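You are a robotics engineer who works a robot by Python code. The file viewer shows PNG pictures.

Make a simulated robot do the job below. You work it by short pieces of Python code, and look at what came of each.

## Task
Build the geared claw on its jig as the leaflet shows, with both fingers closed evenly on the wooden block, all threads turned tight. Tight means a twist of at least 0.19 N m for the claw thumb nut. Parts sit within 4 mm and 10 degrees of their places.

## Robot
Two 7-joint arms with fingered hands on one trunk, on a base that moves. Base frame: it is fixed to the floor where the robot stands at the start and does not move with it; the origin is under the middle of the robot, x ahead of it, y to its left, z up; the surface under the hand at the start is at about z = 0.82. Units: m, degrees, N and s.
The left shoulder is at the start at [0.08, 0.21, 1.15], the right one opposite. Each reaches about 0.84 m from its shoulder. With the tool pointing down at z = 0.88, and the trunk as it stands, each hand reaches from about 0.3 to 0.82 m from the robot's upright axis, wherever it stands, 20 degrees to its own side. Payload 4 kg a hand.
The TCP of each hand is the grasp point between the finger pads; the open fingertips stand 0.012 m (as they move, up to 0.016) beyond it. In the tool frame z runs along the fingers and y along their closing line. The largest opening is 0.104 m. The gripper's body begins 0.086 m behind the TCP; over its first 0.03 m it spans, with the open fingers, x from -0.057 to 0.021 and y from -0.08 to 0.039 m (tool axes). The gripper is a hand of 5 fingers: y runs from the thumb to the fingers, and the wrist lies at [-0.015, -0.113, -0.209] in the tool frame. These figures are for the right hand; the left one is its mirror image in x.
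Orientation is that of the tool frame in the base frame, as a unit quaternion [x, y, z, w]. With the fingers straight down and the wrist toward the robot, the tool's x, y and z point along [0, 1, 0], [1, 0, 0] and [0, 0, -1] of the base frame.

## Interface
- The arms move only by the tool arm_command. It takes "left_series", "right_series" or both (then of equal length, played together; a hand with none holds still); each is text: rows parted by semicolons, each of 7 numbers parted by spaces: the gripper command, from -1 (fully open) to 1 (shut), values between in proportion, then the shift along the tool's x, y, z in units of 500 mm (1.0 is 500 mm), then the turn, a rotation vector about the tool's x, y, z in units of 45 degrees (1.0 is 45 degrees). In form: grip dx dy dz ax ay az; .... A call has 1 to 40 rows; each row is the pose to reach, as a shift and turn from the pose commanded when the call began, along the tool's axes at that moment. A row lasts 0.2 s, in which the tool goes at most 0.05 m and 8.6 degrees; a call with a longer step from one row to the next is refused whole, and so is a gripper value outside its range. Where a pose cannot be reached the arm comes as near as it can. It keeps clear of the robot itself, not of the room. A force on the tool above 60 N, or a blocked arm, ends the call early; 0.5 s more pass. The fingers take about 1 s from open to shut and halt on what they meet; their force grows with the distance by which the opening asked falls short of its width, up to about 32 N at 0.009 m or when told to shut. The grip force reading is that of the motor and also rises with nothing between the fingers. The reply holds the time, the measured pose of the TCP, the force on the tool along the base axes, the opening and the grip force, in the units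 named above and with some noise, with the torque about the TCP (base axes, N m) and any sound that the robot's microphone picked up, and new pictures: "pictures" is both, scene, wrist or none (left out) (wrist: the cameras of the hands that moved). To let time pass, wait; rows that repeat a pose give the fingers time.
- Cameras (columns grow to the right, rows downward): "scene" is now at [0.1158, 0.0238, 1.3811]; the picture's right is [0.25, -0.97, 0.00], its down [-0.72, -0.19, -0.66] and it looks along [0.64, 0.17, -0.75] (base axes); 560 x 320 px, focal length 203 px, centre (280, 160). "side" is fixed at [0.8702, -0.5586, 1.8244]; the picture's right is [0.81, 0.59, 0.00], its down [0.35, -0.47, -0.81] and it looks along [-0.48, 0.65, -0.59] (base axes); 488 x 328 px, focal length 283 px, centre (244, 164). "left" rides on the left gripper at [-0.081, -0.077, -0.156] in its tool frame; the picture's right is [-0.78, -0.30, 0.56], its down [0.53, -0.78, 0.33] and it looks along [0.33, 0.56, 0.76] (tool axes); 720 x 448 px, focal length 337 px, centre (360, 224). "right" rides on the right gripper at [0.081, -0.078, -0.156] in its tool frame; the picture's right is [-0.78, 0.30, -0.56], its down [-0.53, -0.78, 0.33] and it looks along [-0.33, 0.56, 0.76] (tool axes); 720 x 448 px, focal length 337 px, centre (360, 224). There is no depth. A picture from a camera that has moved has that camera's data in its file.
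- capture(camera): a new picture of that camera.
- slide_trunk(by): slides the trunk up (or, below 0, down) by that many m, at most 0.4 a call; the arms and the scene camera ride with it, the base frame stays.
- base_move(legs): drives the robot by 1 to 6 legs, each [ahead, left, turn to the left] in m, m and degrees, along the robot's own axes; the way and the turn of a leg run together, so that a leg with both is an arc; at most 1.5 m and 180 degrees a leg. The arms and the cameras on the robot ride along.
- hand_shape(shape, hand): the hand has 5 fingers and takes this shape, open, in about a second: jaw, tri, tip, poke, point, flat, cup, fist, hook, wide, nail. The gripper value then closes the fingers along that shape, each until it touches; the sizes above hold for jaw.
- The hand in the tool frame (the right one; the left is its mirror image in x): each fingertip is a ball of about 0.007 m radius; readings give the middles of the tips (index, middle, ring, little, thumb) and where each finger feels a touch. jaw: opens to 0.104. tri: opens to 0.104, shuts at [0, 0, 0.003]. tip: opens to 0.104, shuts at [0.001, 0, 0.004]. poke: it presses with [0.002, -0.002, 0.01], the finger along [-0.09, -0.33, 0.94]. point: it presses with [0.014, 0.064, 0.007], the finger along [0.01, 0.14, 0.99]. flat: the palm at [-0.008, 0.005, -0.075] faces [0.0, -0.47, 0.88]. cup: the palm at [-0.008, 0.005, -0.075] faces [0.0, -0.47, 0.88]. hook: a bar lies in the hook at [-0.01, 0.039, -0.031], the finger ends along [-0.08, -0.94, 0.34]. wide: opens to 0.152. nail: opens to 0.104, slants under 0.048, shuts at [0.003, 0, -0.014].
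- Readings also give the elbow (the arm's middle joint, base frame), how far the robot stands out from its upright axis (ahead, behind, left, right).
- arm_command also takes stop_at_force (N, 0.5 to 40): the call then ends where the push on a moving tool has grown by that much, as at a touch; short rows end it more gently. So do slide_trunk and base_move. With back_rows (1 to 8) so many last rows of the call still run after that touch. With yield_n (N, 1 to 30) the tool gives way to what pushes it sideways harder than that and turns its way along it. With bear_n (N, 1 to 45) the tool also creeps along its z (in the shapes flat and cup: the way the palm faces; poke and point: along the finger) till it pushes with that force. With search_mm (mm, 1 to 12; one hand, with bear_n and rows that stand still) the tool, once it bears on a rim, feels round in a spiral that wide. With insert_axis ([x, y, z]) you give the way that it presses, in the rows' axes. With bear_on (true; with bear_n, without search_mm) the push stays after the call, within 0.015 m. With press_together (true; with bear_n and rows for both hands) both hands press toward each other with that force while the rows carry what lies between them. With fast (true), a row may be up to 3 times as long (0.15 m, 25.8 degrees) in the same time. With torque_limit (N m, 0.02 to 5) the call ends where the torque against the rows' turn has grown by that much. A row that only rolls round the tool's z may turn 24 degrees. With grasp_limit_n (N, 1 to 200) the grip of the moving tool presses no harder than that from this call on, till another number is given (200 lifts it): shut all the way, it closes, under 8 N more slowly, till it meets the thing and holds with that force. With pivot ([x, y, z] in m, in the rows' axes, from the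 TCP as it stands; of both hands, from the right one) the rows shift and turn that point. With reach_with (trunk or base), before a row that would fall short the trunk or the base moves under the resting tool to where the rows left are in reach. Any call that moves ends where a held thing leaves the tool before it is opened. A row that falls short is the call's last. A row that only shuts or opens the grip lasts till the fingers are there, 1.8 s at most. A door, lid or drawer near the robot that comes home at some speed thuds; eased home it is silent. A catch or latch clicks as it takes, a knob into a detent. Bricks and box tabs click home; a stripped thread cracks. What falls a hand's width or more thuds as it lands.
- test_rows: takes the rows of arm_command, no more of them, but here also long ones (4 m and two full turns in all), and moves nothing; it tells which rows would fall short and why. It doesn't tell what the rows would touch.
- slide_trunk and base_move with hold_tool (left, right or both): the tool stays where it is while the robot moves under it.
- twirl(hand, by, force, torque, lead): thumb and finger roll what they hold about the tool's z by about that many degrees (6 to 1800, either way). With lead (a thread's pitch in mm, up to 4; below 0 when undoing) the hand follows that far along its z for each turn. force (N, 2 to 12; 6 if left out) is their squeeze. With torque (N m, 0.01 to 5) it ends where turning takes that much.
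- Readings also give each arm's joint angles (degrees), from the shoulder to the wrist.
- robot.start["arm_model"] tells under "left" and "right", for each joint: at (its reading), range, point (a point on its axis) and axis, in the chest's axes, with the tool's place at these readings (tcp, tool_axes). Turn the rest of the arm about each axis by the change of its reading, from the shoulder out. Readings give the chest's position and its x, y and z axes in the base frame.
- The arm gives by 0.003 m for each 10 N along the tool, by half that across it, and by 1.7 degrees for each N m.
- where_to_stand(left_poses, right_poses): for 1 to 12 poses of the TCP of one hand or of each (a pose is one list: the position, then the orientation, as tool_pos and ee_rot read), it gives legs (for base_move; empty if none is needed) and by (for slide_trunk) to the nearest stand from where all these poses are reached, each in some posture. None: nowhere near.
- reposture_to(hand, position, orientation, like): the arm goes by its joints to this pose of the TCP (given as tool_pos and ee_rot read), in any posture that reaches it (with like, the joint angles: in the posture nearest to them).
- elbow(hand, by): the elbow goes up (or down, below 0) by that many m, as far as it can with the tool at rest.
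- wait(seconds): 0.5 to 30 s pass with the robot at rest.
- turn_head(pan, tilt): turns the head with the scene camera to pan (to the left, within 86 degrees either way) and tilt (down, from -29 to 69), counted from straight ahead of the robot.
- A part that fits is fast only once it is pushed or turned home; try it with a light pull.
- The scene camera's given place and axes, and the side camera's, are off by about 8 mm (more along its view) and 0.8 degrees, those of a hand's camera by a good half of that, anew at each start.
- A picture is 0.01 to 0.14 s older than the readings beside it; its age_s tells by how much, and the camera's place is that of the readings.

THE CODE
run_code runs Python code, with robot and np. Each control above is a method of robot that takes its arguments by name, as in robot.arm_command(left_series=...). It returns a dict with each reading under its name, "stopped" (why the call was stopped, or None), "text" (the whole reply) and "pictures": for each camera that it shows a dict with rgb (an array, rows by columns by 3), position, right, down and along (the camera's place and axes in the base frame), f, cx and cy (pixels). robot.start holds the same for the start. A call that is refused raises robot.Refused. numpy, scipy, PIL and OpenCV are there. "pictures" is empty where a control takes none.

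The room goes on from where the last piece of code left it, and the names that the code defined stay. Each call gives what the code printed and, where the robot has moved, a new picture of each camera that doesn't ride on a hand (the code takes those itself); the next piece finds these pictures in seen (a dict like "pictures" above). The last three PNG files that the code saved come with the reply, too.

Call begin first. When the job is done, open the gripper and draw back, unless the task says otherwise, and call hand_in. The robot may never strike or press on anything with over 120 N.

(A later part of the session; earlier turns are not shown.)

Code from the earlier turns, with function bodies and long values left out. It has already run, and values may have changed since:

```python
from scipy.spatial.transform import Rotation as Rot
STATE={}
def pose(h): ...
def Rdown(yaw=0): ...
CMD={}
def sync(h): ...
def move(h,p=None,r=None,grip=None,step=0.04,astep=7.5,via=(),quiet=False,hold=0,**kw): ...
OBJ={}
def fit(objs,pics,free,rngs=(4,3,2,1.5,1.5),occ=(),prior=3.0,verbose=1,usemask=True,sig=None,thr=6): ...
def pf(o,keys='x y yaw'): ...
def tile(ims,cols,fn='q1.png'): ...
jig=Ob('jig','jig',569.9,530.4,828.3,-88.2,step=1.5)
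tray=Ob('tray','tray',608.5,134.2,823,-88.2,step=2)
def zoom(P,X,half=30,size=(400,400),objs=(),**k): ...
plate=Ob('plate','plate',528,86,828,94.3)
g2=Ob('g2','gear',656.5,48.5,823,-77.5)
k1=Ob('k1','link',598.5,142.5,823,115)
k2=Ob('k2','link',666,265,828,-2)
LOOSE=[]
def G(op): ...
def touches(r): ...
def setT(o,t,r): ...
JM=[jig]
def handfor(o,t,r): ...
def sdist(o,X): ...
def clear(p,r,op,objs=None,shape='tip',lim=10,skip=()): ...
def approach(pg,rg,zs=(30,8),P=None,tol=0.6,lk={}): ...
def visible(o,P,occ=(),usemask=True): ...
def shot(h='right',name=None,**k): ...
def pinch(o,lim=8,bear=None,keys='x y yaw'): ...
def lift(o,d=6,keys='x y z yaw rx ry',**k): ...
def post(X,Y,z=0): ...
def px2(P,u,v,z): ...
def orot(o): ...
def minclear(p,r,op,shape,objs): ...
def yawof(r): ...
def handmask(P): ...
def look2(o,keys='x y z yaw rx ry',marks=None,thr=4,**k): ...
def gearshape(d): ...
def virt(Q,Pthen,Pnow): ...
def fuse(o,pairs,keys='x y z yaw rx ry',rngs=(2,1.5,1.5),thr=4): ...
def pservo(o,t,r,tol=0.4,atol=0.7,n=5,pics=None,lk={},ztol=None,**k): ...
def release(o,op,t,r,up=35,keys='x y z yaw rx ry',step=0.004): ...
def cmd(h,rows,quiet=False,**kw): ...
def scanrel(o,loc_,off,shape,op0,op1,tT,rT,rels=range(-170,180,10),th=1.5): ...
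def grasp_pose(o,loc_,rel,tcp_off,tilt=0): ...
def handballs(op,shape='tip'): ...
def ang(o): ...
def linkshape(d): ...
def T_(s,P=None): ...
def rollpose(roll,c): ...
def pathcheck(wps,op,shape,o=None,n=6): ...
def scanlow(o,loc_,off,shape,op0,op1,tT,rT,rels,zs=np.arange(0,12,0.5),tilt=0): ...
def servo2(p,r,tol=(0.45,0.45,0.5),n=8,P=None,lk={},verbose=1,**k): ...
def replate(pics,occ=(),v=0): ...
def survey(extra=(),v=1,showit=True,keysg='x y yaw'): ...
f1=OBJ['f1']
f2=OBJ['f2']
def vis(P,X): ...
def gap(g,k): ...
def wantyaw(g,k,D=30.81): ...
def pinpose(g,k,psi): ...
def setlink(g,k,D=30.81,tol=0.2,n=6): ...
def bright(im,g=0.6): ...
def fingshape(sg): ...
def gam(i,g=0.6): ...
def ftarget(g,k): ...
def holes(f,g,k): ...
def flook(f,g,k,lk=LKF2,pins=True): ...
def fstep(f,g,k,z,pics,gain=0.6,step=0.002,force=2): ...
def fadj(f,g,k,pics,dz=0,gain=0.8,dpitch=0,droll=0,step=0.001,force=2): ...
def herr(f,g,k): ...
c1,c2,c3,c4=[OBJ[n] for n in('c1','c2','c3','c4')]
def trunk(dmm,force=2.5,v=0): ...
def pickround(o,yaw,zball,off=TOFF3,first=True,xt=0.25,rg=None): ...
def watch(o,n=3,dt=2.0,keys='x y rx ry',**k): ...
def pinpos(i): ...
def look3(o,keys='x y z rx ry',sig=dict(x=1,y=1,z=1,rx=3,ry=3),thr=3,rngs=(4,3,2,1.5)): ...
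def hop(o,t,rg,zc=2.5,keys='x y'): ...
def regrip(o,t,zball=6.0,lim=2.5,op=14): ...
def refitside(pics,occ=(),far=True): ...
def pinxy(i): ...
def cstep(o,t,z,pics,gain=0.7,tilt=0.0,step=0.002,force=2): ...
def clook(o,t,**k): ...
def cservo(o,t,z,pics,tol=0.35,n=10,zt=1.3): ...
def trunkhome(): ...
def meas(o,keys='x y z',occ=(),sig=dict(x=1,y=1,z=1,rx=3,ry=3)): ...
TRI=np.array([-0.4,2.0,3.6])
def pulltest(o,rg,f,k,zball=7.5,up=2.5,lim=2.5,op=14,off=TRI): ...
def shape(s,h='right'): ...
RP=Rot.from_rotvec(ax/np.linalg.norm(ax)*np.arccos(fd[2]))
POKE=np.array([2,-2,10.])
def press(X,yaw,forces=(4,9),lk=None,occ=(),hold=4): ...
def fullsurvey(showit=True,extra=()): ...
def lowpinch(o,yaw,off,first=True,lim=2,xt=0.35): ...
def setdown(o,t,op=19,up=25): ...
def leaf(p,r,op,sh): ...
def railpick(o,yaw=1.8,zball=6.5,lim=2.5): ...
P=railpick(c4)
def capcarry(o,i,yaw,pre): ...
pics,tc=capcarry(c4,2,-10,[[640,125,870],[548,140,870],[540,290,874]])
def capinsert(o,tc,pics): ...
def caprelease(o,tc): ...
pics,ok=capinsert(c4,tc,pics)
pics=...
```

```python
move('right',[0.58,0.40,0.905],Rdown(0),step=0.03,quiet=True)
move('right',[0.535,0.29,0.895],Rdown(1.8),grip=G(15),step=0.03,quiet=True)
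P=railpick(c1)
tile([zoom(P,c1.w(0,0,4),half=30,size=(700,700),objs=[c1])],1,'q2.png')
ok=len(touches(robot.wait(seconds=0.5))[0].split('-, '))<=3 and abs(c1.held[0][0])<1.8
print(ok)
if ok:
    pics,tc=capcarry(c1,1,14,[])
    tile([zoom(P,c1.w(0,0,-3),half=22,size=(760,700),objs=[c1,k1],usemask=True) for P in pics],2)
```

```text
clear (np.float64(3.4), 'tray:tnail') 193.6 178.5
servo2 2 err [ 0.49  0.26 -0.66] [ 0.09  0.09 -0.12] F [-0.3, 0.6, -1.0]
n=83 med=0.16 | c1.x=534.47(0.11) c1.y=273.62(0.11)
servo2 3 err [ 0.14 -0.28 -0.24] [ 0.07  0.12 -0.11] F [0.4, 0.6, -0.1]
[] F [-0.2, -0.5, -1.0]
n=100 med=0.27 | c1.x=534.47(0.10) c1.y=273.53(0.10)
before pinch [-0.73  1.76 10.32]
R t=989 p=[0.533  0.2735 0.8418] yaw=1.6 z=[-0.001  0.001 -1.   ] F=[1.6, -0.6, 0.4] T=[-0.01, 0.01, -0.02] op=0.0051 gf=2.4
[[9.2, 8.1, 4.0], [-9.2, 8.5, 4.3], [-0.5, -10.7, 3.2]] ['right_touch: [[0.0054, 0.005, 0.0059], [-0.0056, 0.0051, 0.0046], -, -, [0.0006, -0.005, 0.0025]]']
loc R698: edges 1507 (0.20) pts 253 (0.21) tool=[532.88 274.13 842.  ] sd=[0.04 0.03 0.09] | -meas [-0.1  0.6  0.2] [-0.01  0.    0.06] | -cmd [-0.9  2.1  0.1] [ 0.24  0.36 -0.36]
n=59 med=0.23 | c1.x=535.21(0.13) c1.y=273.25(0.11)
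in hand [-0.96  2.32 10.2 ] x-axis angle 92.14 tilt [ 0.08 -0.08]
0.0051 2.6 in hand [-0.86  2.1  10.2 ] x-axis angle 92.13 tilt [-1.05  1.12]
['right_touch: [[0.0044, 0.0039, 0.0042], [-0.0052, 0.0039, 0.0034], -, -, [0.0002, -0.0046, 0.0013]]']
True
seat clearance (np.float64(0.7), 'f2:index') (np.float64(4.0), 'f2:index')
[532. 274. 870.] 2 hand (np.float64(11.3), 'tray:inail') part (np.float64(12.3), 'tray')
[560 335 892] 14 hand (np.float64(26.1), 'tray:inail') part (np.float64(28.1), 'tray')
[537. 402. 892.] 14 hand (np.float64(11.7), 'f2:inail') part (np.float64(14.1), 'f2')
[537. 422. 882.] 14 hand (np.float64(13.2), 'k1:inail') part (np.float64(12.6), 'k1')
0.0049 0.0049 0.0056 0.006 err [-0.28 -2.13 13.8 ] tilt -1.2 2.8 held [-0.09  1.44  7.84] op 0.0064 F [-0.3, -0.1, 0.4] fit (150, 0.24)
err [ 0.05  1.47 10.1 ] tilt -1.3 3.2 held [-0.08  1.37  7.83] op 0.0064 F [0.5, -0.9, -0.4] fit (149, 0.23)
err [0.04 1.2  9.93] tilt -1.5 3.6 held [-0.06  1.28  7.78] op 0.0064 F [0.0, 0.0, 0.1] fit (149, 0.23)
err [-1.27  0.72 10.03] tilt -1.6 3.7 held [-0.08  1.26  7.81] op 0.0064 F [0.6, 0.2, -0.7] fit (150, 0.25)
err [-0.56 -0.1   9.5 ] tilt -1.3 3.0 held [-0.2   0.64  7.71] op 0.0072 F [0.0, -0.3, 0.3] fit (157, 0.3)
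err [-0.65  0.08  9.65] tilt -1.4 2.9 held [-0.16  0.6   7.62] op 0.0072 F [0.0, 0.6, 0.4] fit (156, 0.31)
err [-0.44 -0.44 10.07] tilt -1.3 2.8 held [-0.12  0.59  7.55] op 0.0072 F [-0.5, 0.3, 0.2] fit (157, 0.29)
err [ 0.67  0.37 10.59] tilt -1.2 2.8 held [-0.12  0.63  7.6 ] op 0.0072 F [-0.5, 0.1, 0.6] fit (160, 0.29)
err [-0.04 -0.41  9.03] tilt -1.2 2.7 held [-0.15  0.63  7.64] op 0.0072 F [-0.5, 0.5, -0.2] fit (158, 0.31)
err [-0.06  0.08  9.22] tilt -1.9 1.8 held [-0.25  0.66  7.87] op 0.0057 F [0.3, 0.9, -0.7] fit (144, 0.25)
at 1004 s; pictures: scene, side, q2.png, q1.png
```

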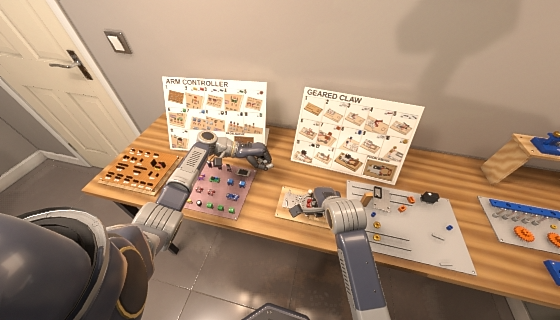

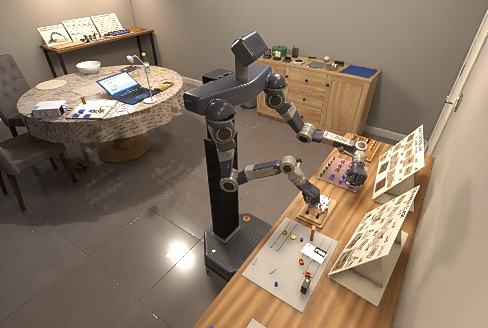

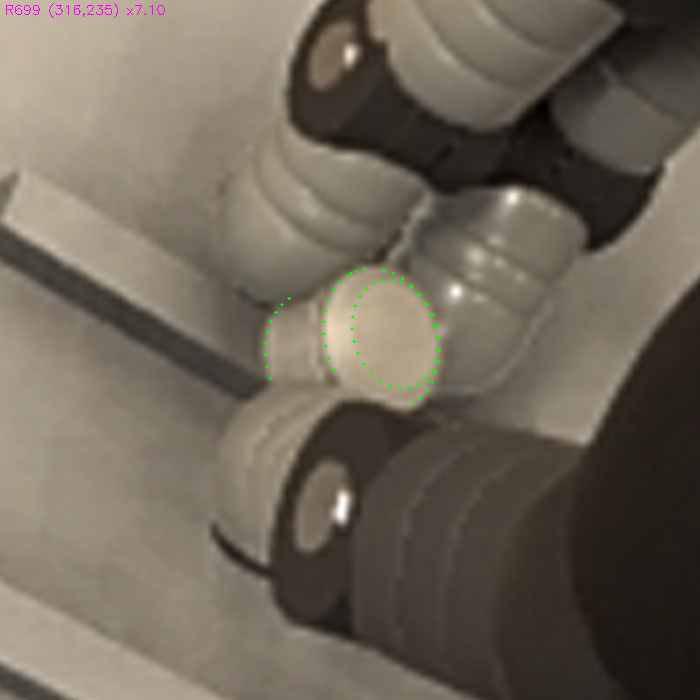

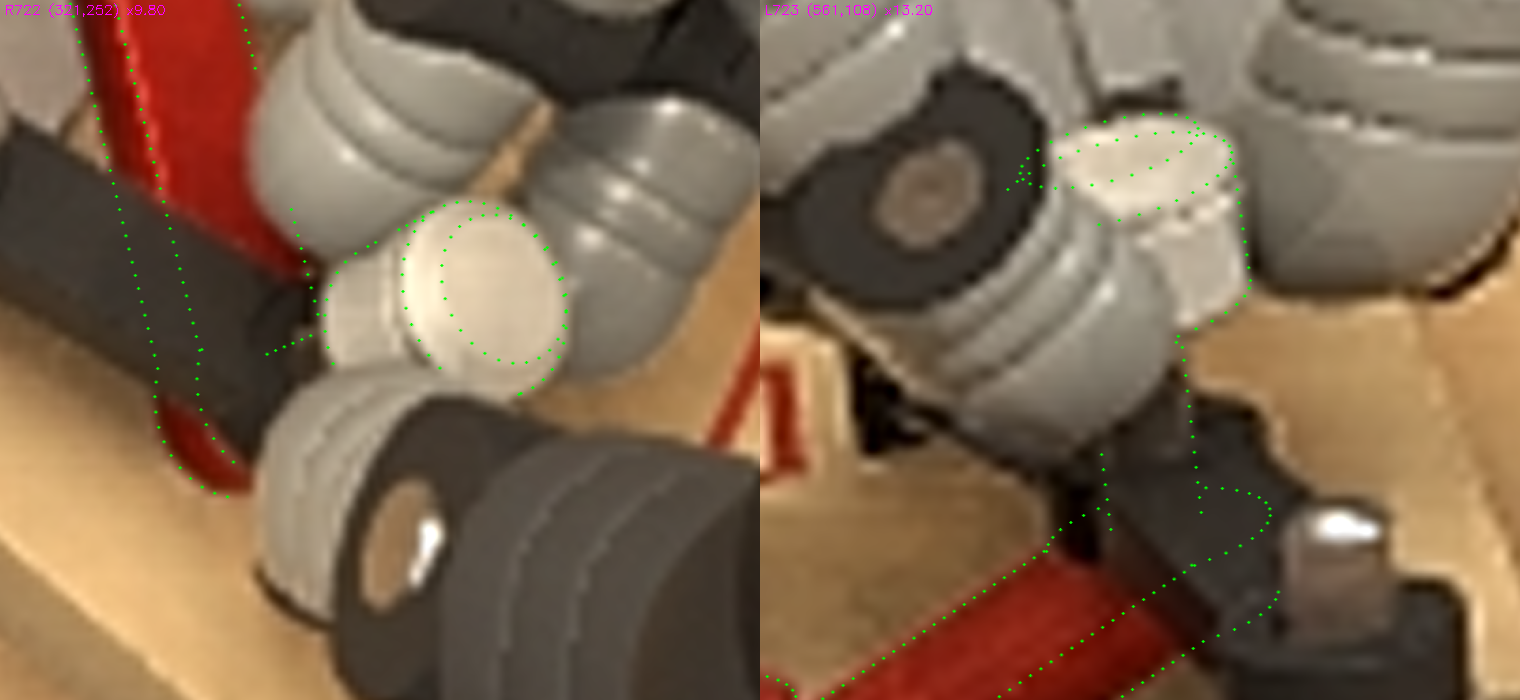

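```python
def capinsert(o,tc,pics):
    if np.hypot(o.v['rx'],o.v['ry'])>1.8:
        pics=cstep(o,tc,11,pics,1.0,tilt=1.0);pics=clook(o,tc)
    pics=cservo(o,tc,9.8,pics,n=14)
    e=o.w(0,0,0)-tc
    if np.linalg.norm(e[:2])>0.5: print('not centred');return pics,False
    h0=o.held[0].copy();zend=max(1.2,10.2-h0[2]+0.3)
    trunk(5.5-e[2],2.0,1);pics=clook(o,tc,rngs=(5,3,2,1.5))
    for i in range(4):
        e=o.w(0,0,0)-tc
        if abs(o.held[0][2]-h0[2])>0.9: print('slipped');return pics,False
        if e[2]<zend+0.7: break
        r=trunk(-min(2.2,e[2]-zend),2.0,1);pics=clook(o,tc)
        if r.get('stopped'): break
    return pics,(o.w(0,0,0)-tc)[2]<4
pics,ok=capinsert(c1,tc,pics)
if ok: pics=caprelease(c1,tc)
tile([zoom(P,c1.w(0,0,-3),half=22,size=(760,700),objs=[c1,f2],usemask=True) for P in pics],2)
```

```text
err [-0.67 -0.06 12.47] tilt -0.5 -0.9 held [-0.36  0.75  7.96] op 0.0056 F [0.1, 0.8, -0.3] fit (147, 0.29)
err [-0.64 -0.1  12.48] tilt -0.7 -1.2 held [-0.41  0.8   7.98] op 0.0056 F [0.1, 0.8, -0.3] fit (145, 0.27)
err [-0.12  0.26  9.02] tilt -0.8 -1.3 held [-0.41  0.83  7.93] op 0.0056 F [0.3, -0.3, -0.4] fit (143, 0.28)
[] F [0.5, -0.3, 0.6]
err [0.32 0.07 4.93] tilt -0.2 -0.7 held [-0.49  1.06  7.98] op 0.0055 F [0.5, -0.3, 0.6] fit (144, 0.27)
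[] F [-0.5, 0.4, 0.1]
err [-0.21  0.03  2.95] tilt 0.4 0.2 held [-0.46  1.1   7.87] op 0.0055 F [-0.5, 0.4, 0.1] fit (145, 0.28)
n=185 med=0.25 | c1.x=538.49(0.08) c1.y=421.64(0.11) c1.z=853.92(0.12)
[-0.51  0.05  0.32]
at 1011 s; pictures: scene, side, q1.png
```

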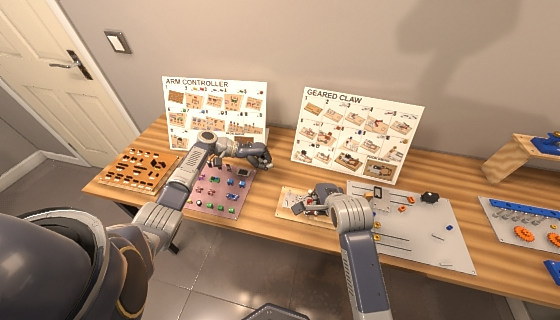

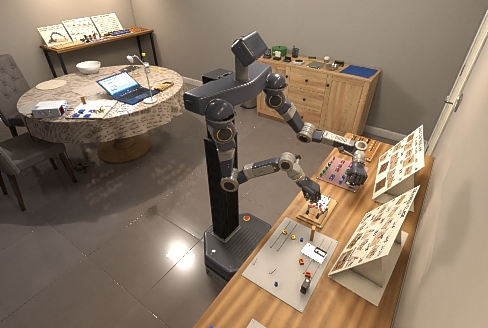

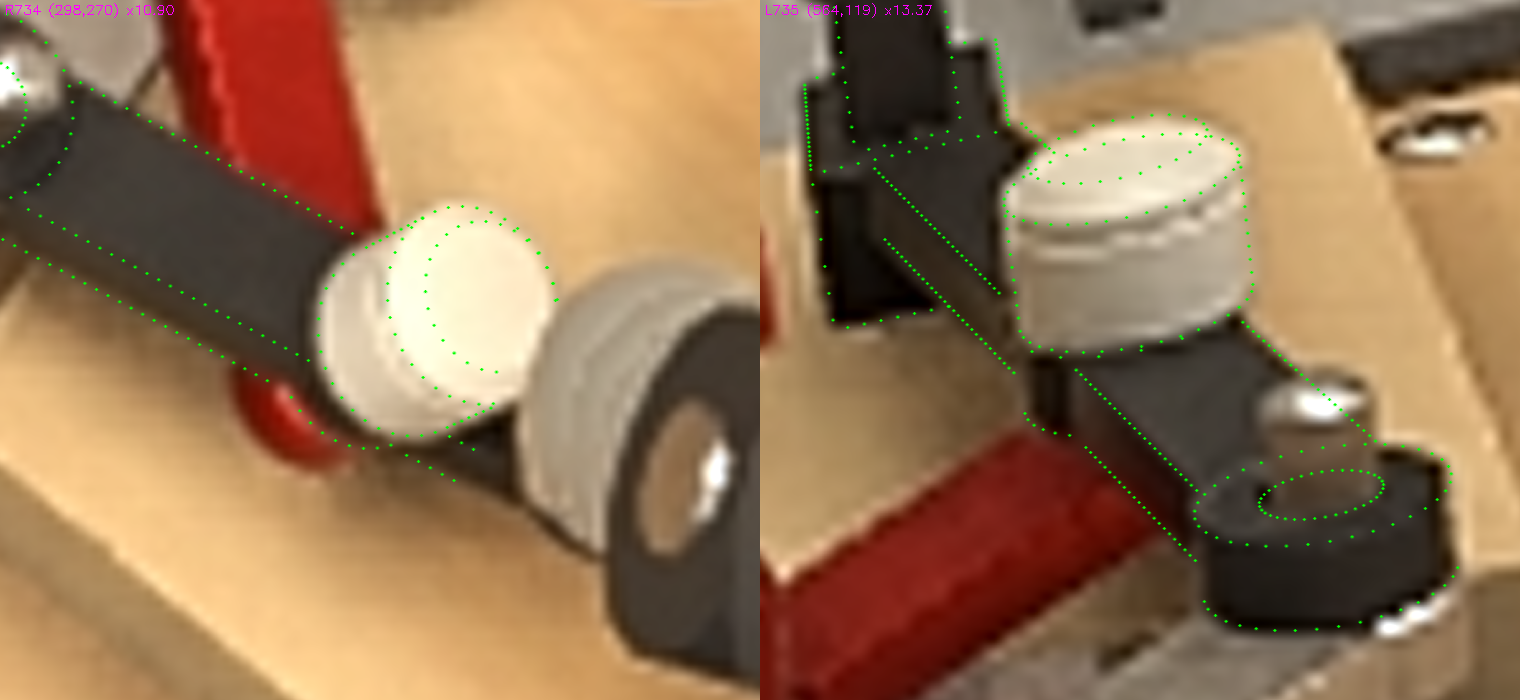

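```python
move('right',CMD['right'][0]+[0,0,0.02],step=0.01,quiet=True)
shape('poke')
def topoke(X,yaw,h=15):
    rg=Rdown(yaw)*RP;move('right',(np.array(X)+[0,0,h]-rg.apply(POKE))/1000,rg,grip=-1,step=0.015,hold=1,quiet=True)
def press(X,yaw,forces=(4,9),occ=(),hold=5,stop=True):
    rg=Rdown(yaw)*RP;pg=np.array(X)-rg.apply(POKE)
    lk=dict(occ=list(occ),marks=[q for q in JM if q not in occ]+[tray])
    P=servo2(pg+[0,0,3],rg,tol=(0.7,0.7,1),lk=lk,step=0.004)
    move('right',CMD['right'][0]-[0,0,0.006],step=0.001,stop_at_force=1.5,quiet=True)
    outp=[];snap=False
    for F in forces:
        r=move('right',hold=hold,bear_n=F,quiet=True);sync('right')
        P=shot(verbose=0,**lk);Q=shot('left',verbose=0,marks=[jig,tray],occ=[q for q in JM if q is not jig]+list(occ))
        snap='snap' in r['text']
        print('F',F,'->',r['right_force'],r.get('right_mean force'),'tip',np.round(P['vp']*1000+P['vr'].apply(POKE)-X,2),touches(r))
        outp.append((P,Q))
        if snap and stop: break
    return outp,snap
def unpress(up=25):
    move('right',CMD['right'][0]+[0,0,0.008],step=0.002,quiet=True)
    move('right',CMD['right'][0]+[0,0,(up-8)/1000],step=0.01,hold=1,quiet=True)
X=c1.w(0,0,10.6);topoke(X,10)
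o,snap=press(X,10,forces=(4,5,6,7,8,9,11),occ=[c1])
unpress()
```

```text
servo2 1 err [ 0.37  0.33 -0.04] [-0.32  0.07  0.08] F [-0.4, -0.2, -0.2]
F 4 -> [-1.1, 0.0, 3.1] [0.21, -0.49, 3.0] tip [ 0.33 -0.94 -2.22] ['right_touch: [[0.0015, -0.0006, 0.0082], -, -, -, -]']
F 5 -> [1.1, -0.2, 5.0] [-0.26, -0.57, 4.59] tip [ 0.27 -0.49 -2.58] ['right_touch: [[0.002, -0.0015, 0.0078], -, -, -, -]']
F 6 -> [0.6, 0.5, 6.2] [-0.34, -0.23, 6.06] tip [-0.25 -0.54 -2.75] ['right_touch: [[0.0014, 0.0007, 0.0075], -, -, -, -]']
F 7 -> [0.7, 0.1, 7.5] [0.23, 0.19, 6.9] tip [ 0.4  -0.52 -2.73] ['right_touch: [[0.0006, 0.0007, 0.0091], -, -, -, -]']
F 8 -> [0.7, 0.0, 9.1] [0.4, -0.12, 7.64] tip [ 0.43 -0.52 -2.72] ['right_touch: [[0.0013, -0.0003, 0.0089], -, -, -, -]']
  >> heard: snap
F 9 -> [0.5, 0.1, 8.7] [0.71, 0.03, 8.7] tip [ 0.19 -0.55 -2.72] ['right_touch: [[0.0012, 0.0014, 0.009], -, -, -, -]', 'heard: snap']
at 1028 s; pictures: scene, side
```

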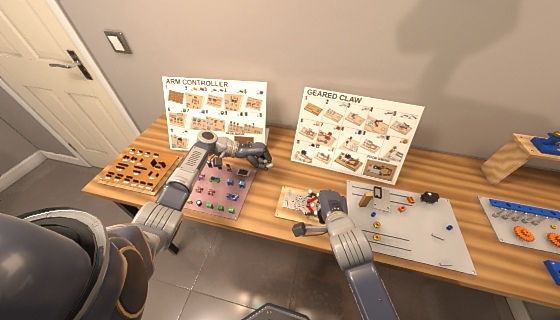

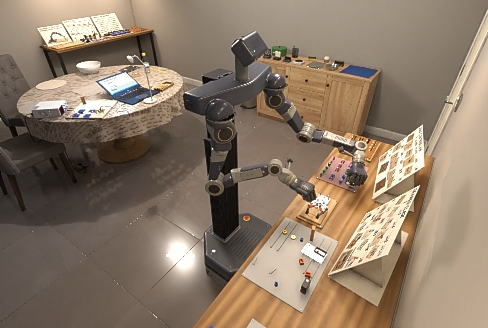

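```python
def c3fit(rngs=(6,4,3,2,1.5),left=True,v=1):
    P=shot(occ=[c3],verbose=0,marks=JM+[tray]);pics=[P]+([shot('left',occ=[c3],verbose=0,marks=JM)] if left else [])
    fit([c3],pics,pf(c3,'x y z rx ry'),occ=JM,thr=3,rngs=rngs,sig=dict(rx=10,ry=10,z=0.5),verbose=0)
    if v: print('c3 centre',np.round(c3.w(0,0,5.3),2),'axis',np.round(c3.w(0,0,1)-c3.w(0,0,0),3),'plate',np.round(plate.T()[1].T@(c3.w(0,0,5.3)-plate.T()[0]),1))
    return pics
C=c3.w(0,0,5.0);topoke(C+[0,0,6],10,h=22)
pics=c3fit();C=c3.w(0,0,4.6)
ax=c3.w(0,0,1)-c3.w(0,0,0);ax[2]=0;ax/=np.linalg.norm(ax);fw=np.cross([0,0,1],ax);fw*=np.sign(-fw[1]);print(fw)
X=C+[0,0,6]-1.5*fw
print([(o.name,round(float(sdist(o,np.array([X+[0,0,6]]))[0]-7),1)) for o in(k1,k2)])
rg=Rdown(10)*RP;LK3=dict(occ=[c3],marks=JM+[tray])
P=servo2(X+[0,0,3]-rg.apply(POKE),rg,tol=(0.6,0.6,1),lk=LK3,step=0.004)
Q=shot('left',marks=JM,occ=[c3],verbose=0)
tile([zoom(X_,C,half=25,size=(760,700),objs=[c3],occ=JM) for X_ in(P,Q)],2)
```

```text
c3 centre [568.23 437.98 847.92] axis [-0.894  0.446  0.031] plate [92.7 -4.4 10.4]
[-0.4467 -0.8947  0.    ]
[('k1', 2.6), ('k2', 5.8)]
servo2 2 err [-0.4   0.42 -0.14] [-0.2   0.31 -0.04] F [-0.2, 0.5, 0.0]
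at 1032 s; pictures: scene, side, q1.png
```

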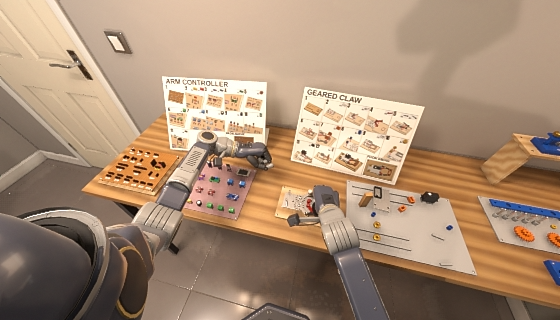

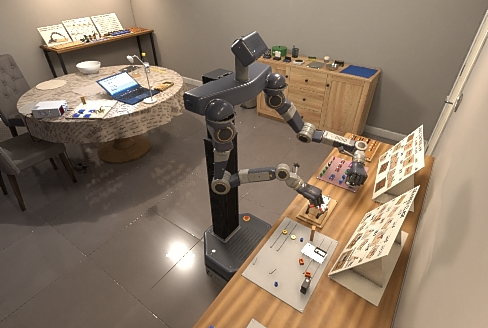

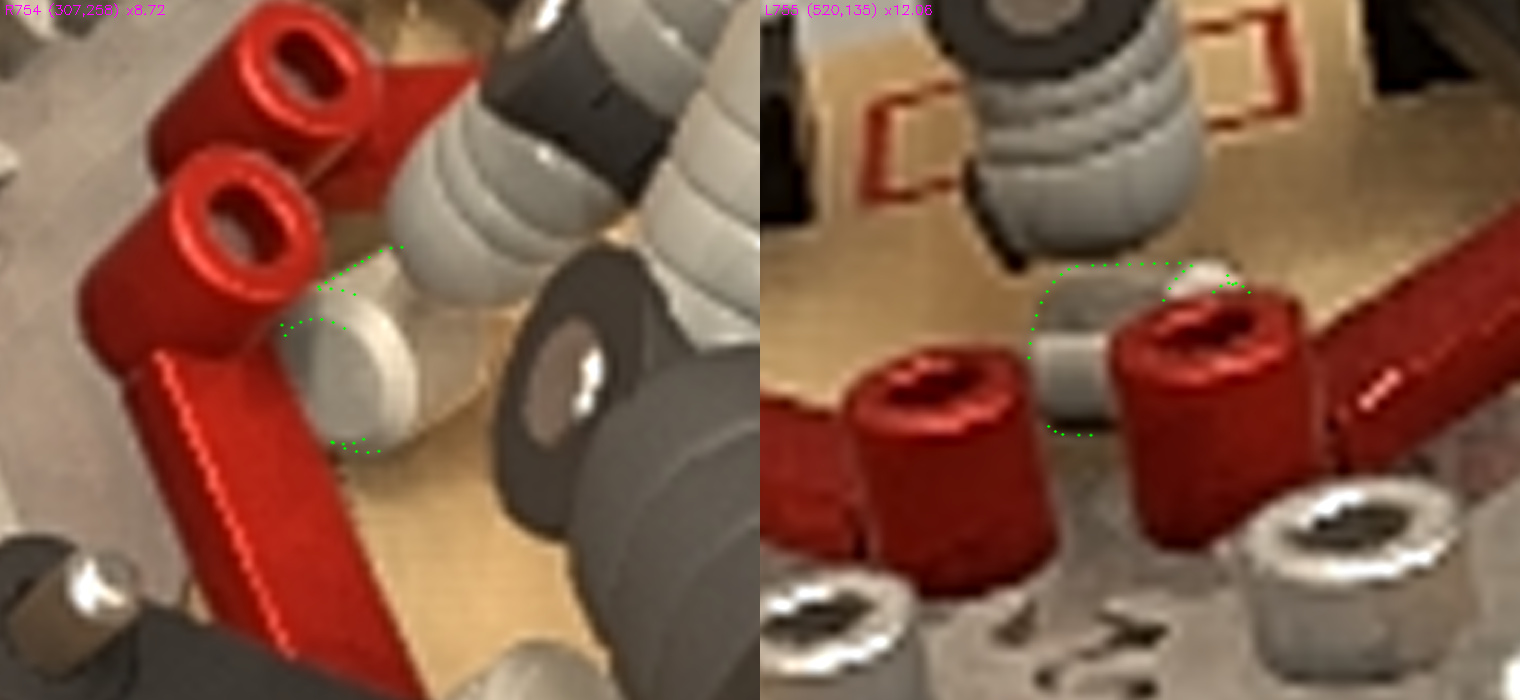

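```python
def istouch():
    w=robot.wait(seconds=0.5);t=touches(w);return bool(t),w
d0=X[2]-1.0-(P['vp']*1000+P['vr'].apply(POKE))[2];trunk(d0,None);tot=d0
for i in range(4):
    t,w=istouch();print(t,w.get('right_mean force'),touches(w))
    if t: break
    trunk(-0.6,None);tot-=0.6
if t:
    dirn=np.array([-0.15,-1,0]);dirn/=np.linalg.norm(dirn)
    r=move('right',CMD['right'][0]+dirn*0.011+[0,0,-0.0005],step=0.001,hold=1,stop_at_force=3);print(touches(r))
    trunk(-tot,None)
    move('right',CMD['right'][0]+[0,0,0.012],step=0.004,hold=1,quiet=True)
    c3.v['x']+=fw[0]*5;c3.v['y']+=fw[1]*5
    pics=c3fit()
    tile([zoom(X_,C,half=35,size=(760,700),objs=[c3]) for X_ in pics],2)
```

```text
True [0.0, -0.55, 0.2] ['right_touch: [[0.0011, -0.0038, 0.0075], -, -, -, -]']
R t=1036 p=[0.567  0.4253 0.8617] yaw=9.2 z=[ 0.305  0.143 -0.942] F=[0.1, -0.3, 1.4] T=[0.01, -0.02, 0.03] op=0.0000 gf=0.1
['right_touch: [[0.0041, -0.0004, 0.0085], -, -, -, -]']
c3 centre [565.5  431.79 847.76] axis [-0.877  0.481 -0.003] plate [98.8 -7.3 10.3]
at 1038 s; pictures: scene, side, q1.png
```

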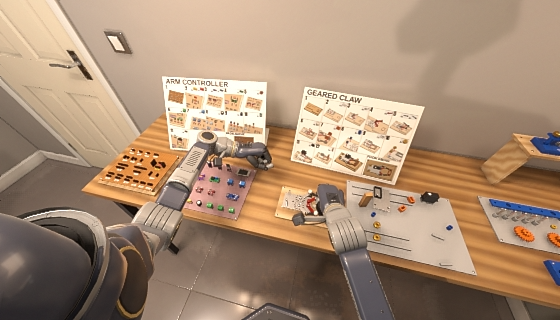

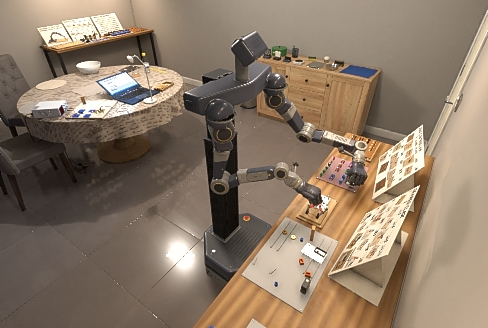

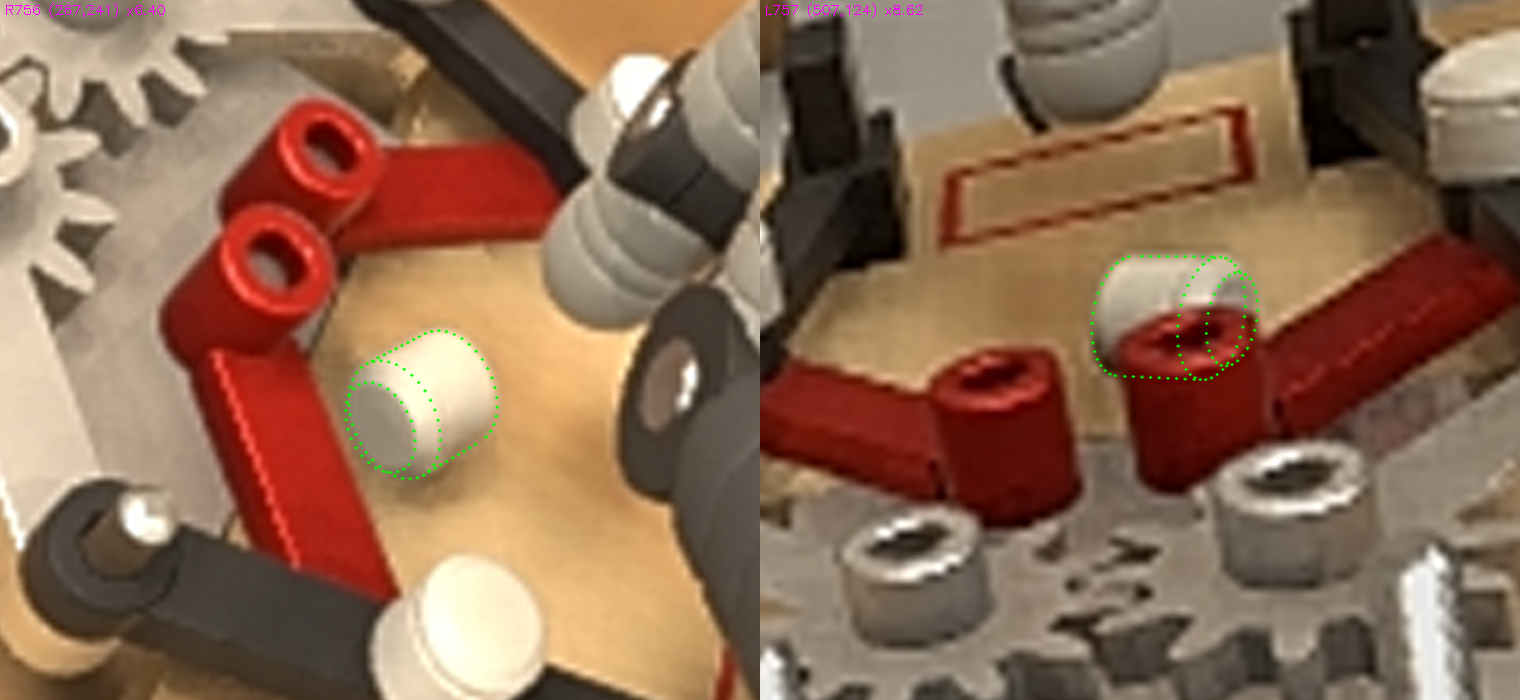

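```python
def rollstroke(zl=6.5,dirn=(0,-1,0),L=12,back=2.5):
    C=c3.w(0,0,zl);ax=c3.w(0,0,1)-c3.w(0,0,0);ax[2]=0;ax/=np.linalg.norm(ax);fw=np.cross([0,0,1],ax);dirn=np.array(dirn,float);dirn/=np.linalg.norm(dirn);fw*=np.sign(fw@dirn)
    X=C-back*fw;X[2]=853.6
    print([(o.name,round(float(sdist(o,np.array([X+[0,0,5.5],X+[0,0,5.5]+dirn*L])).min()-7),1)) for o in(k1,k2,f1,f2,c1)])
    rg=Rdown(10)*RP
    move('right',(X+[0,0,8]-rg.apply(POKE))/1000,rg,step=0.008,quiet=True,hold=1)
    P=servo2(X+[0,0,3]-rg.apply(POKE),rg,tol=(0.8,0.8,1.3),lk=LK3,step=0.004)
    d0=X[2]-1.2-(P['vp']*1000+P['vr'].apply(POKE))[2];trunk(d0,None);tot=d0
    for i in range(4):
        t,w=istouch()
        if t: break
        trunk(-0.6,None);tot-=0.6
    if t: r=move('right',CMD['right'][0]+dirn*L/1000+[0,0,-0.0004],step=0.001,hold=1,stop_at_force=3,quiet=True)
    trunk(-tot,None)
    move('right',CMD['right'][0]+[0,0,0.012],step=0.004,hold=1,quiet=True)
    c3.v['x']+=fw[0]*L*0.55;c3.v['y']+=fw[1]*L*0.55
    return c3fit()
for i in range(2): pics=rollstroke(7,(0.1,-1,0))
tile([zoom(X_,c3.w(0,0,5),half=35,size=(760,700),objs=[c3]) for X_ in pics],2)
```

```text
[('k1', 5.3), ('k2', 11.3), ('f1', 29.4), ('f2', 15.3), ('c1', 14.9)]
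servo2 1 err [-0.47 -0.26 -0.22] [-0.21  0.3  -0.02] F [0.8, -0.2, 0.6]
c3 centre [564.98 428.23 847.75] axis [-0.906  0.423 -0.012] plate [102.3  -7.9  10.3]
[('k1', 7.6), ('k2', 14.5), ('f1', 29.8), ('f2', 14.7), ('c1', 14.3)]
servo2 3 err [0.3  0.07 0.92] [-0.12 -0.19 -0.02] F [0.6, -0.2, 0.0]
c3 centre [563.36 421.41 847.82] axis [-0.939  0.343 -0.021] plate [109.1  -9.7  10.3]
at 1055 s; pictures: scene, side, q1.png
```

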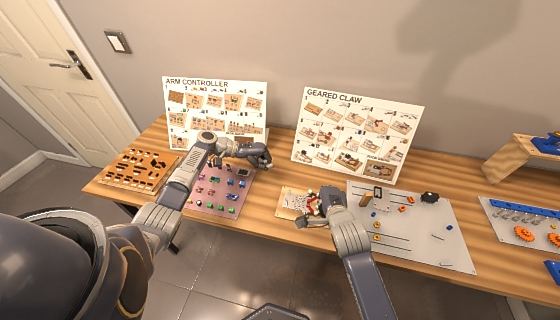

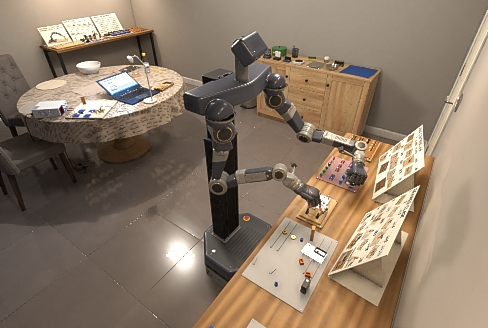

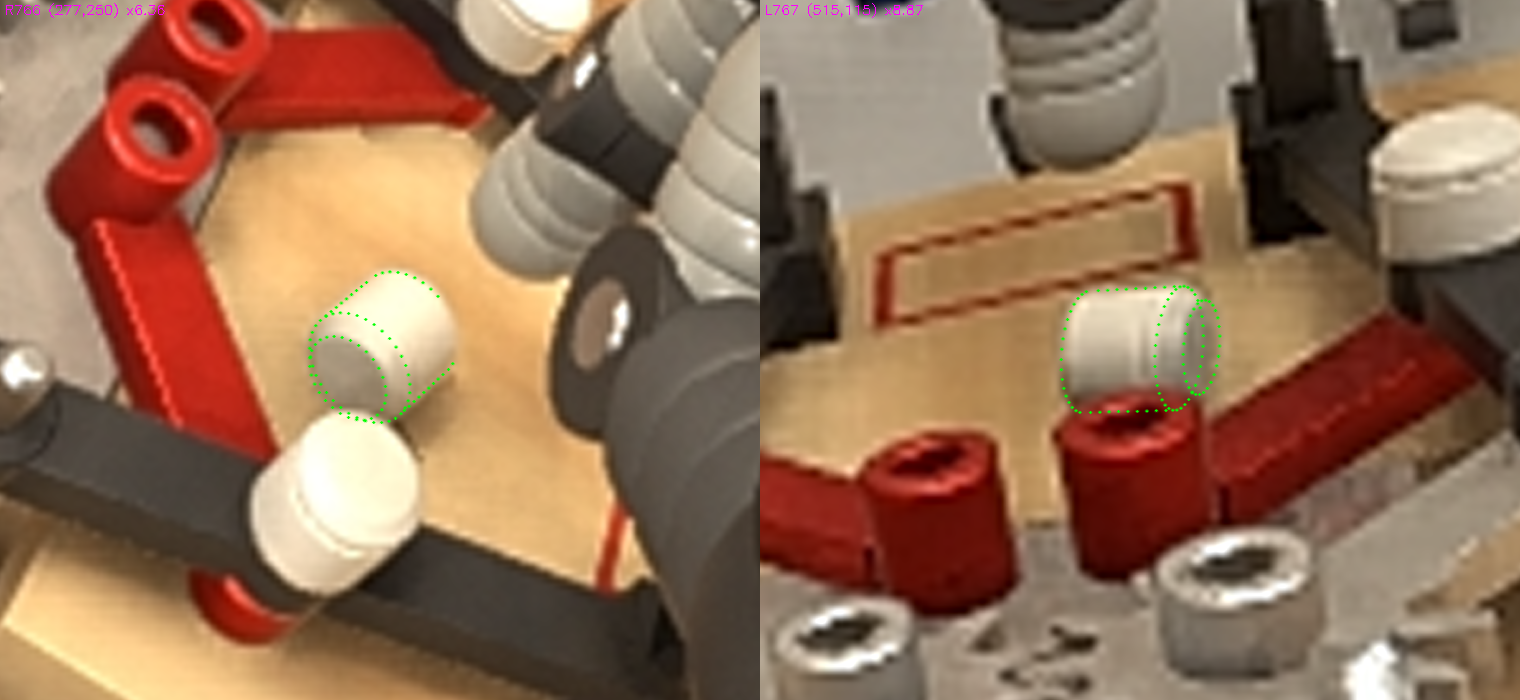

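```python
for i in range(2): pics=rollstroke(6.0,(0.7,-0.7,0),L=13,back=2.5)
tile([zoom(X_,c3.w(0,0,5),half=35,size=(760,700),objs=[c3]) for X_ in pics],2)
```

```text
[('k1', 10.2), ('k2', 21.0), ('f1', 22.1), ('f2', 12.6), ('c1', 12.2)]
servo2 2 err [-0.06 -0.37  0.08] [-0.17 -0.07  0.  ] F [-0.4, 0.7, 0.2]
c3 centre [562.99 412.48 845.63] axis [-0.903  0.281 -0.326] plate [118.  -10.3   8.1]
[('k1', 14.4), ('k2', 28.7), ('f1', 19.8), ('f2', 11.4), ('c1', 12.4)]
servo2 1 err [-0.09  0.07  0.84] [-0.27  0.14 -0.05] F [0.2, 0.7, -0.6]
c3 centre [563.43 407.04 844.66] axis [-0.89   0.174 -0.421] plate [123.5 -10.    7.2]
at 1073 s; pictures: scene, side, q1.png
```

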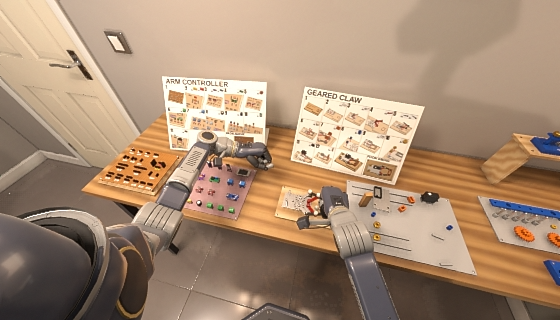

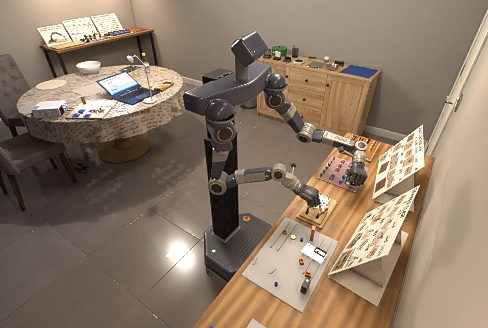

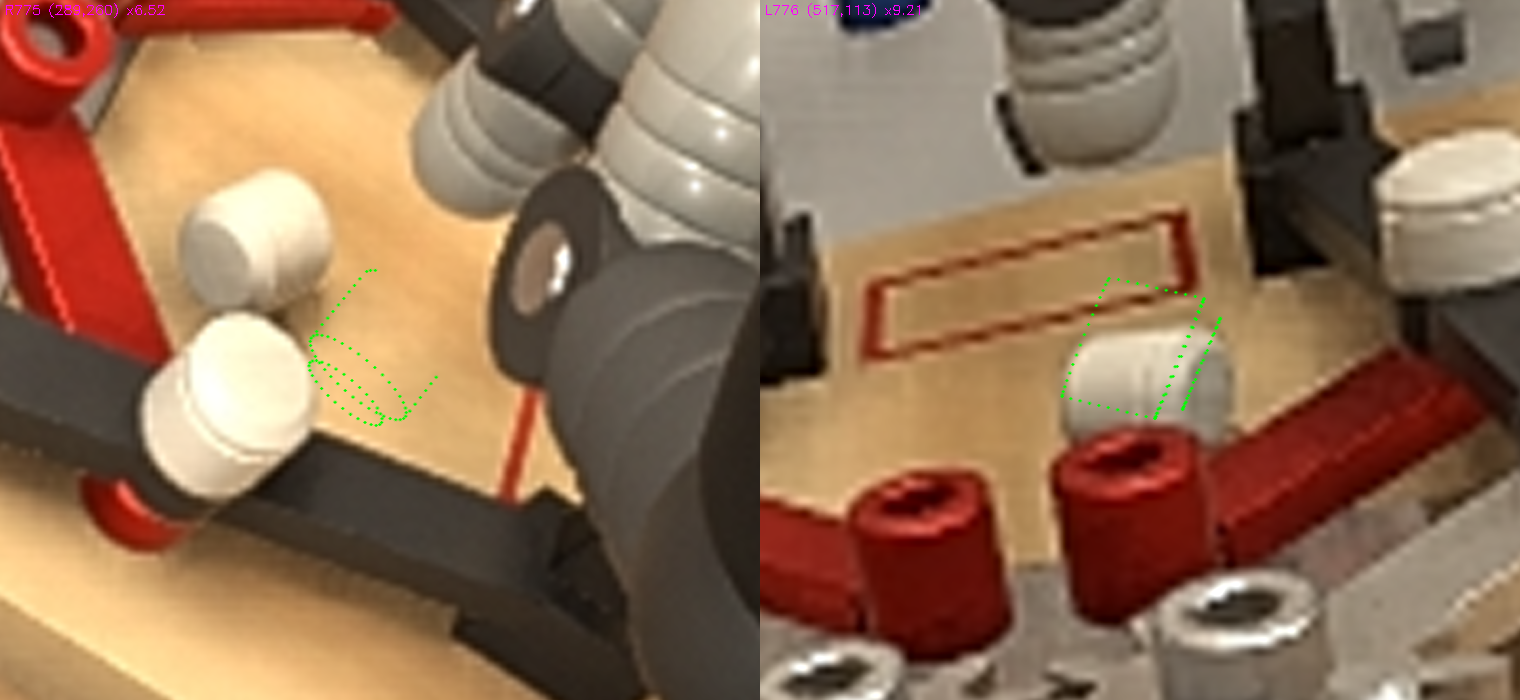

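```python
def setlying(o,C,ang_):
    a=np.radians(ang_);ax=np.array([np.cos(a),np.sin(a),0]);setT(o,np.array(C)-5.3*ax,Rot.from_rotvec(np.cross([0,0,1],ax)*np.pi/2))
def lyfit(o,pics,C,a0,z=847.7,span=6):
    best=None
    for dx in np.arange(-span,span+1,3):
        for dy in np.arange(-span,span+1,3):
            setlying(o,[C[0]+dx,C[1]+dy,z],a0)
            r=fit([o],pics,pf(o,'x y z rx ry'),occ=[q for q in JM if q.typ in('cap','link','fingP','fingM')],thr=4,rngs=(3,2,1.5),sig=dict(rx=8,ry=8,z=0.3),verbose=0)
            if r and abs(o.w(0,0,5.3)[2]-z)<0.8:
                sc=r[0]/(0.3+r[1])
                if best is None or sc>best[0]: best=(sc,dict(o.v),r)
    o.v.update(best[1]);print(best[2][:2],'centre',np.round(o.w(0,0,5.3),2),'axis',np.round(o.w(0,0,1)-o.w(0,0,0),3),'plate',np.round(plate.T()[1].T@(o.w(0,0,5.3)-plate.T()[0]),1))
lyfit(c3,pics,[563.4,424],160,span=3)
tile([zoom(X_,c3.w(0,0,5),half=35,size=(760,700),objs=[c3]) for X_ in pics],2)
```

```text
(169, np.float64(0.24298468176122456)) centre [562.3  424.39 847.86] axis [-0.888  0.457  0.047] plate [106.1 -10.7  10.4]
at 1073 s; pictures: q1.png
```

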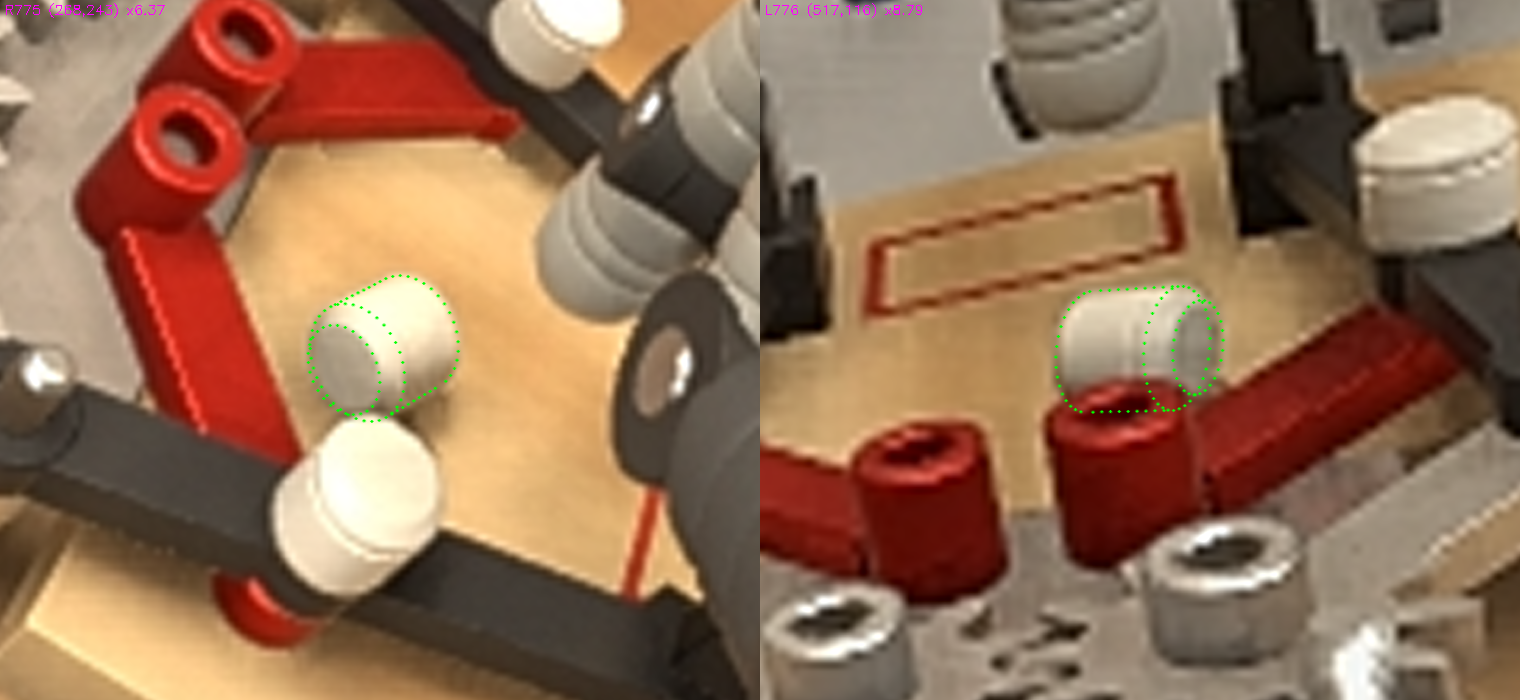

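```python
def lygrasp(o,zl=5.3,h=9.6,tilt=0,z0=841.5,sgn=1):
    C=o.w(0,0,zl);ax=o.w(0,0,1)-o.w(0,0,0);a=np.degrees(np.arctan2(ax[1],ax[0]))
    r=Rdown(a-90*sgn)*Rot.from_euler('y',tilt,degrees=True)
    return np.array([C[0],C[1],z0+h])-r.apply([0.2,0,3.6]),r
for op in (15,17):
    p_,r_=lygrasp(c3);print(op,yawof(r_),[ (o.name,minclear(p_,r_,op,'tip',[o])) for o in(k1,k2,f2,c1)])
sv=dict(c3.v)
for X_ in (115,122,128,135,145,155):
  for Y_ in (0,):
    setlying(c3,post(X_,Y_,6.2),181.6)
    print(X_,[(t,)+minclear(*lygrasp(c3,7,tilt=t),16,'tip',[o for o in JM if o is not jig]) for t in(-45,-35,-25,0,25,35,45)])
c3.v.update(sv)
print(lygrasp(c3,7,tilt=30)[1].apply([0,0,1]))
```

```text
15 62.78588613821972 [('k1', (np.float64(-0.8), 'k1:index')), ('k2', (np.float64(-1.1), 'k2:index')), ('f2', (np.float64(-0.1), 'f2:thumb')), ('c1', (np.float64(6.4), 'c1:thumb'))]
17 62.78588613821972 [('k1', (np.float64(-1.1), 'k1:index')), ('k2', (np.float64(-1.7), 'k2:index')), ('f2', (np.float64(-0.7), 'f2:thumb')), ('c1', (np.float64(6.7), 'c1:thumb'))]
115 [(-45, np.float64(-6.9), 'f2:thumb'), (-35, np.float64(-3.1), 'f2:thumb'), (-25, np.float64(-0.8), 'k1:index'), (0, np.float64(1.1), 'k1:index'), (25, np.float64(0.9), 'k2:index'), (35, np.float64(-3.4), 'c2:ring'), (45, np.float64(-5.2), 'c2:ring')]
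122 [(-45, np.float64(-7.9), 'f2:thumb'), (-35, np.float64(-3.4), 'f2:thumb'), (-25, np.float64(1.1), 'f2:thumb'), (0, np.float64(5.8), 'k1:index'), (25, np.float64(3.5), 'c2:ring'), (35, np.float64(-3.6), 'c2:ring'), (45, np.float64(-5.4), 'c2:ring')]
128 [(-45, np.float64(-7.8), 'f2:thumb'), (-35, np.float64(-3.3), 'f2:thumb'), (-25, np.float64(1.2), 'f2:thumb'), (0, np.float64(9.5), 'f2:thumb'), (25, np.float64(3.4), 'c2:ring'), (35, np.float64(-3.8), 'c2:ring'), (45, np.float64(-5.6), 'c2:ring')]
135 [(-45, np.float64(-4.3), 'f2:thumb'), (-35, np.float64(-1.6), 'f2:thumb'), (-25, np.float64(2.3), 'f2:thumb'), (0, np.float64(9.6), 'f2:thumb'), (25, np.float64(3.2), 'c2:ring'), (35, np.float64(-4.0), 'c2:ring'), (45, np.float64(-5.7), 'c2:ring')]
145 [(-45, np.float64(0.7), 'c1:index'), (-35, np.float64(5.7), 'c1:index'), (-25, np.float64(7.5), 'f2:thumb'), (0, np.float64(10.2), 'f2:thumb'), (25, np.float64(3.5), 'f1:middle'), (35, np.float64(-2.0), 'c2:ring'), (45, np.float64(-5.4), 'f1:middle')]
155 [(-45, np.float64(4.8), 'c1:index'), (-35, np.float64(9.1), 'c1:index'), (-25, np.float64(10.0), 'f2:index'), (0, np.float64(10.6), 'f2:index'), (25, np.float64(3.5), 'f1:middle'), (35, np.float64(-1.2), 'f1:middle'), (45, np.float64(-5.6), 'f1:middle')]
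[-0.4447  0.2287 -0.866 ]
at 1073 s; pictures: none, as the robot has not moved
```

```python
def c3fit(span=3):
    C=c3.w(0,0,5.3);ax=c3.w(0,0,1)-c3.w(0,0,0);a=np.degrees(np.arctan2(ax[1],ax[0]))
    pics=[shot(occ=[c3],verbose=0,marks=JM+[tray]),shot('left',occ=[c3],verbose=0,marks=JM)]
    lyfit(c3,pics,C,a,span=span);return pics
pics=rollstroke(6.8,(-0.1,-1,0),L=13,back=2.5)
for y in (70,80,90,100):
    r_=Rdown(y);C=c3.w(0,0,5.3);p_=np.array([C[0],C[1],851.1])-r_.apply([0.2,0,3.6])
    print(y,[ (o.name,minclear(p_,r_,16,'tip',[o])[0]) for o in(k1,k2,f2,c1)])
tile([zoom(X_,c3.w(0,0,5),half=35,size=(760,700),objs=[c3]) for X_ in pics],2)
```

```text
[('k1', 8.0), ('k2', 19.0), ('f1', 33.6), ('f2', 9.2), ('c1', 10.5)]
servo2 1 err [-0.26  0.77 -0.05] [-0.25  0.17 -0.06] F [-0.9, -0.7, -0.1]
(164, np.float64(0.23698042306896822)) centre [560.46 418.09 847.67] axis [-0.897  0.44  -0.028] plate [112.3 -12.7  10.2]
70 [('k1', np.float64(0.1)), ('k2', np.float64(3.5)), ('f2', np.float64(-1.8)), ('c1', np.float64(11.5))]
80 [('k1', np.float64(-1.3)), ('k2', np.float64(6.4)), ('f2', np.float64(-0.5)), ('c1', np.float64(13.8))]
90 [('k1', np.float64(-1.3)), ('k2', np.float64(10.4)), ('f2', np.float64(1.5)), ('c1', np.float64(12.4))]
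100 [('k1', np.float64(-3.2)), ('k2', np.float64(14.5)), ('f2', np.float64(4.9)), ('c1', np.float64(10.0))]
at 1081 s; pictures: scene, side, q1.png
```

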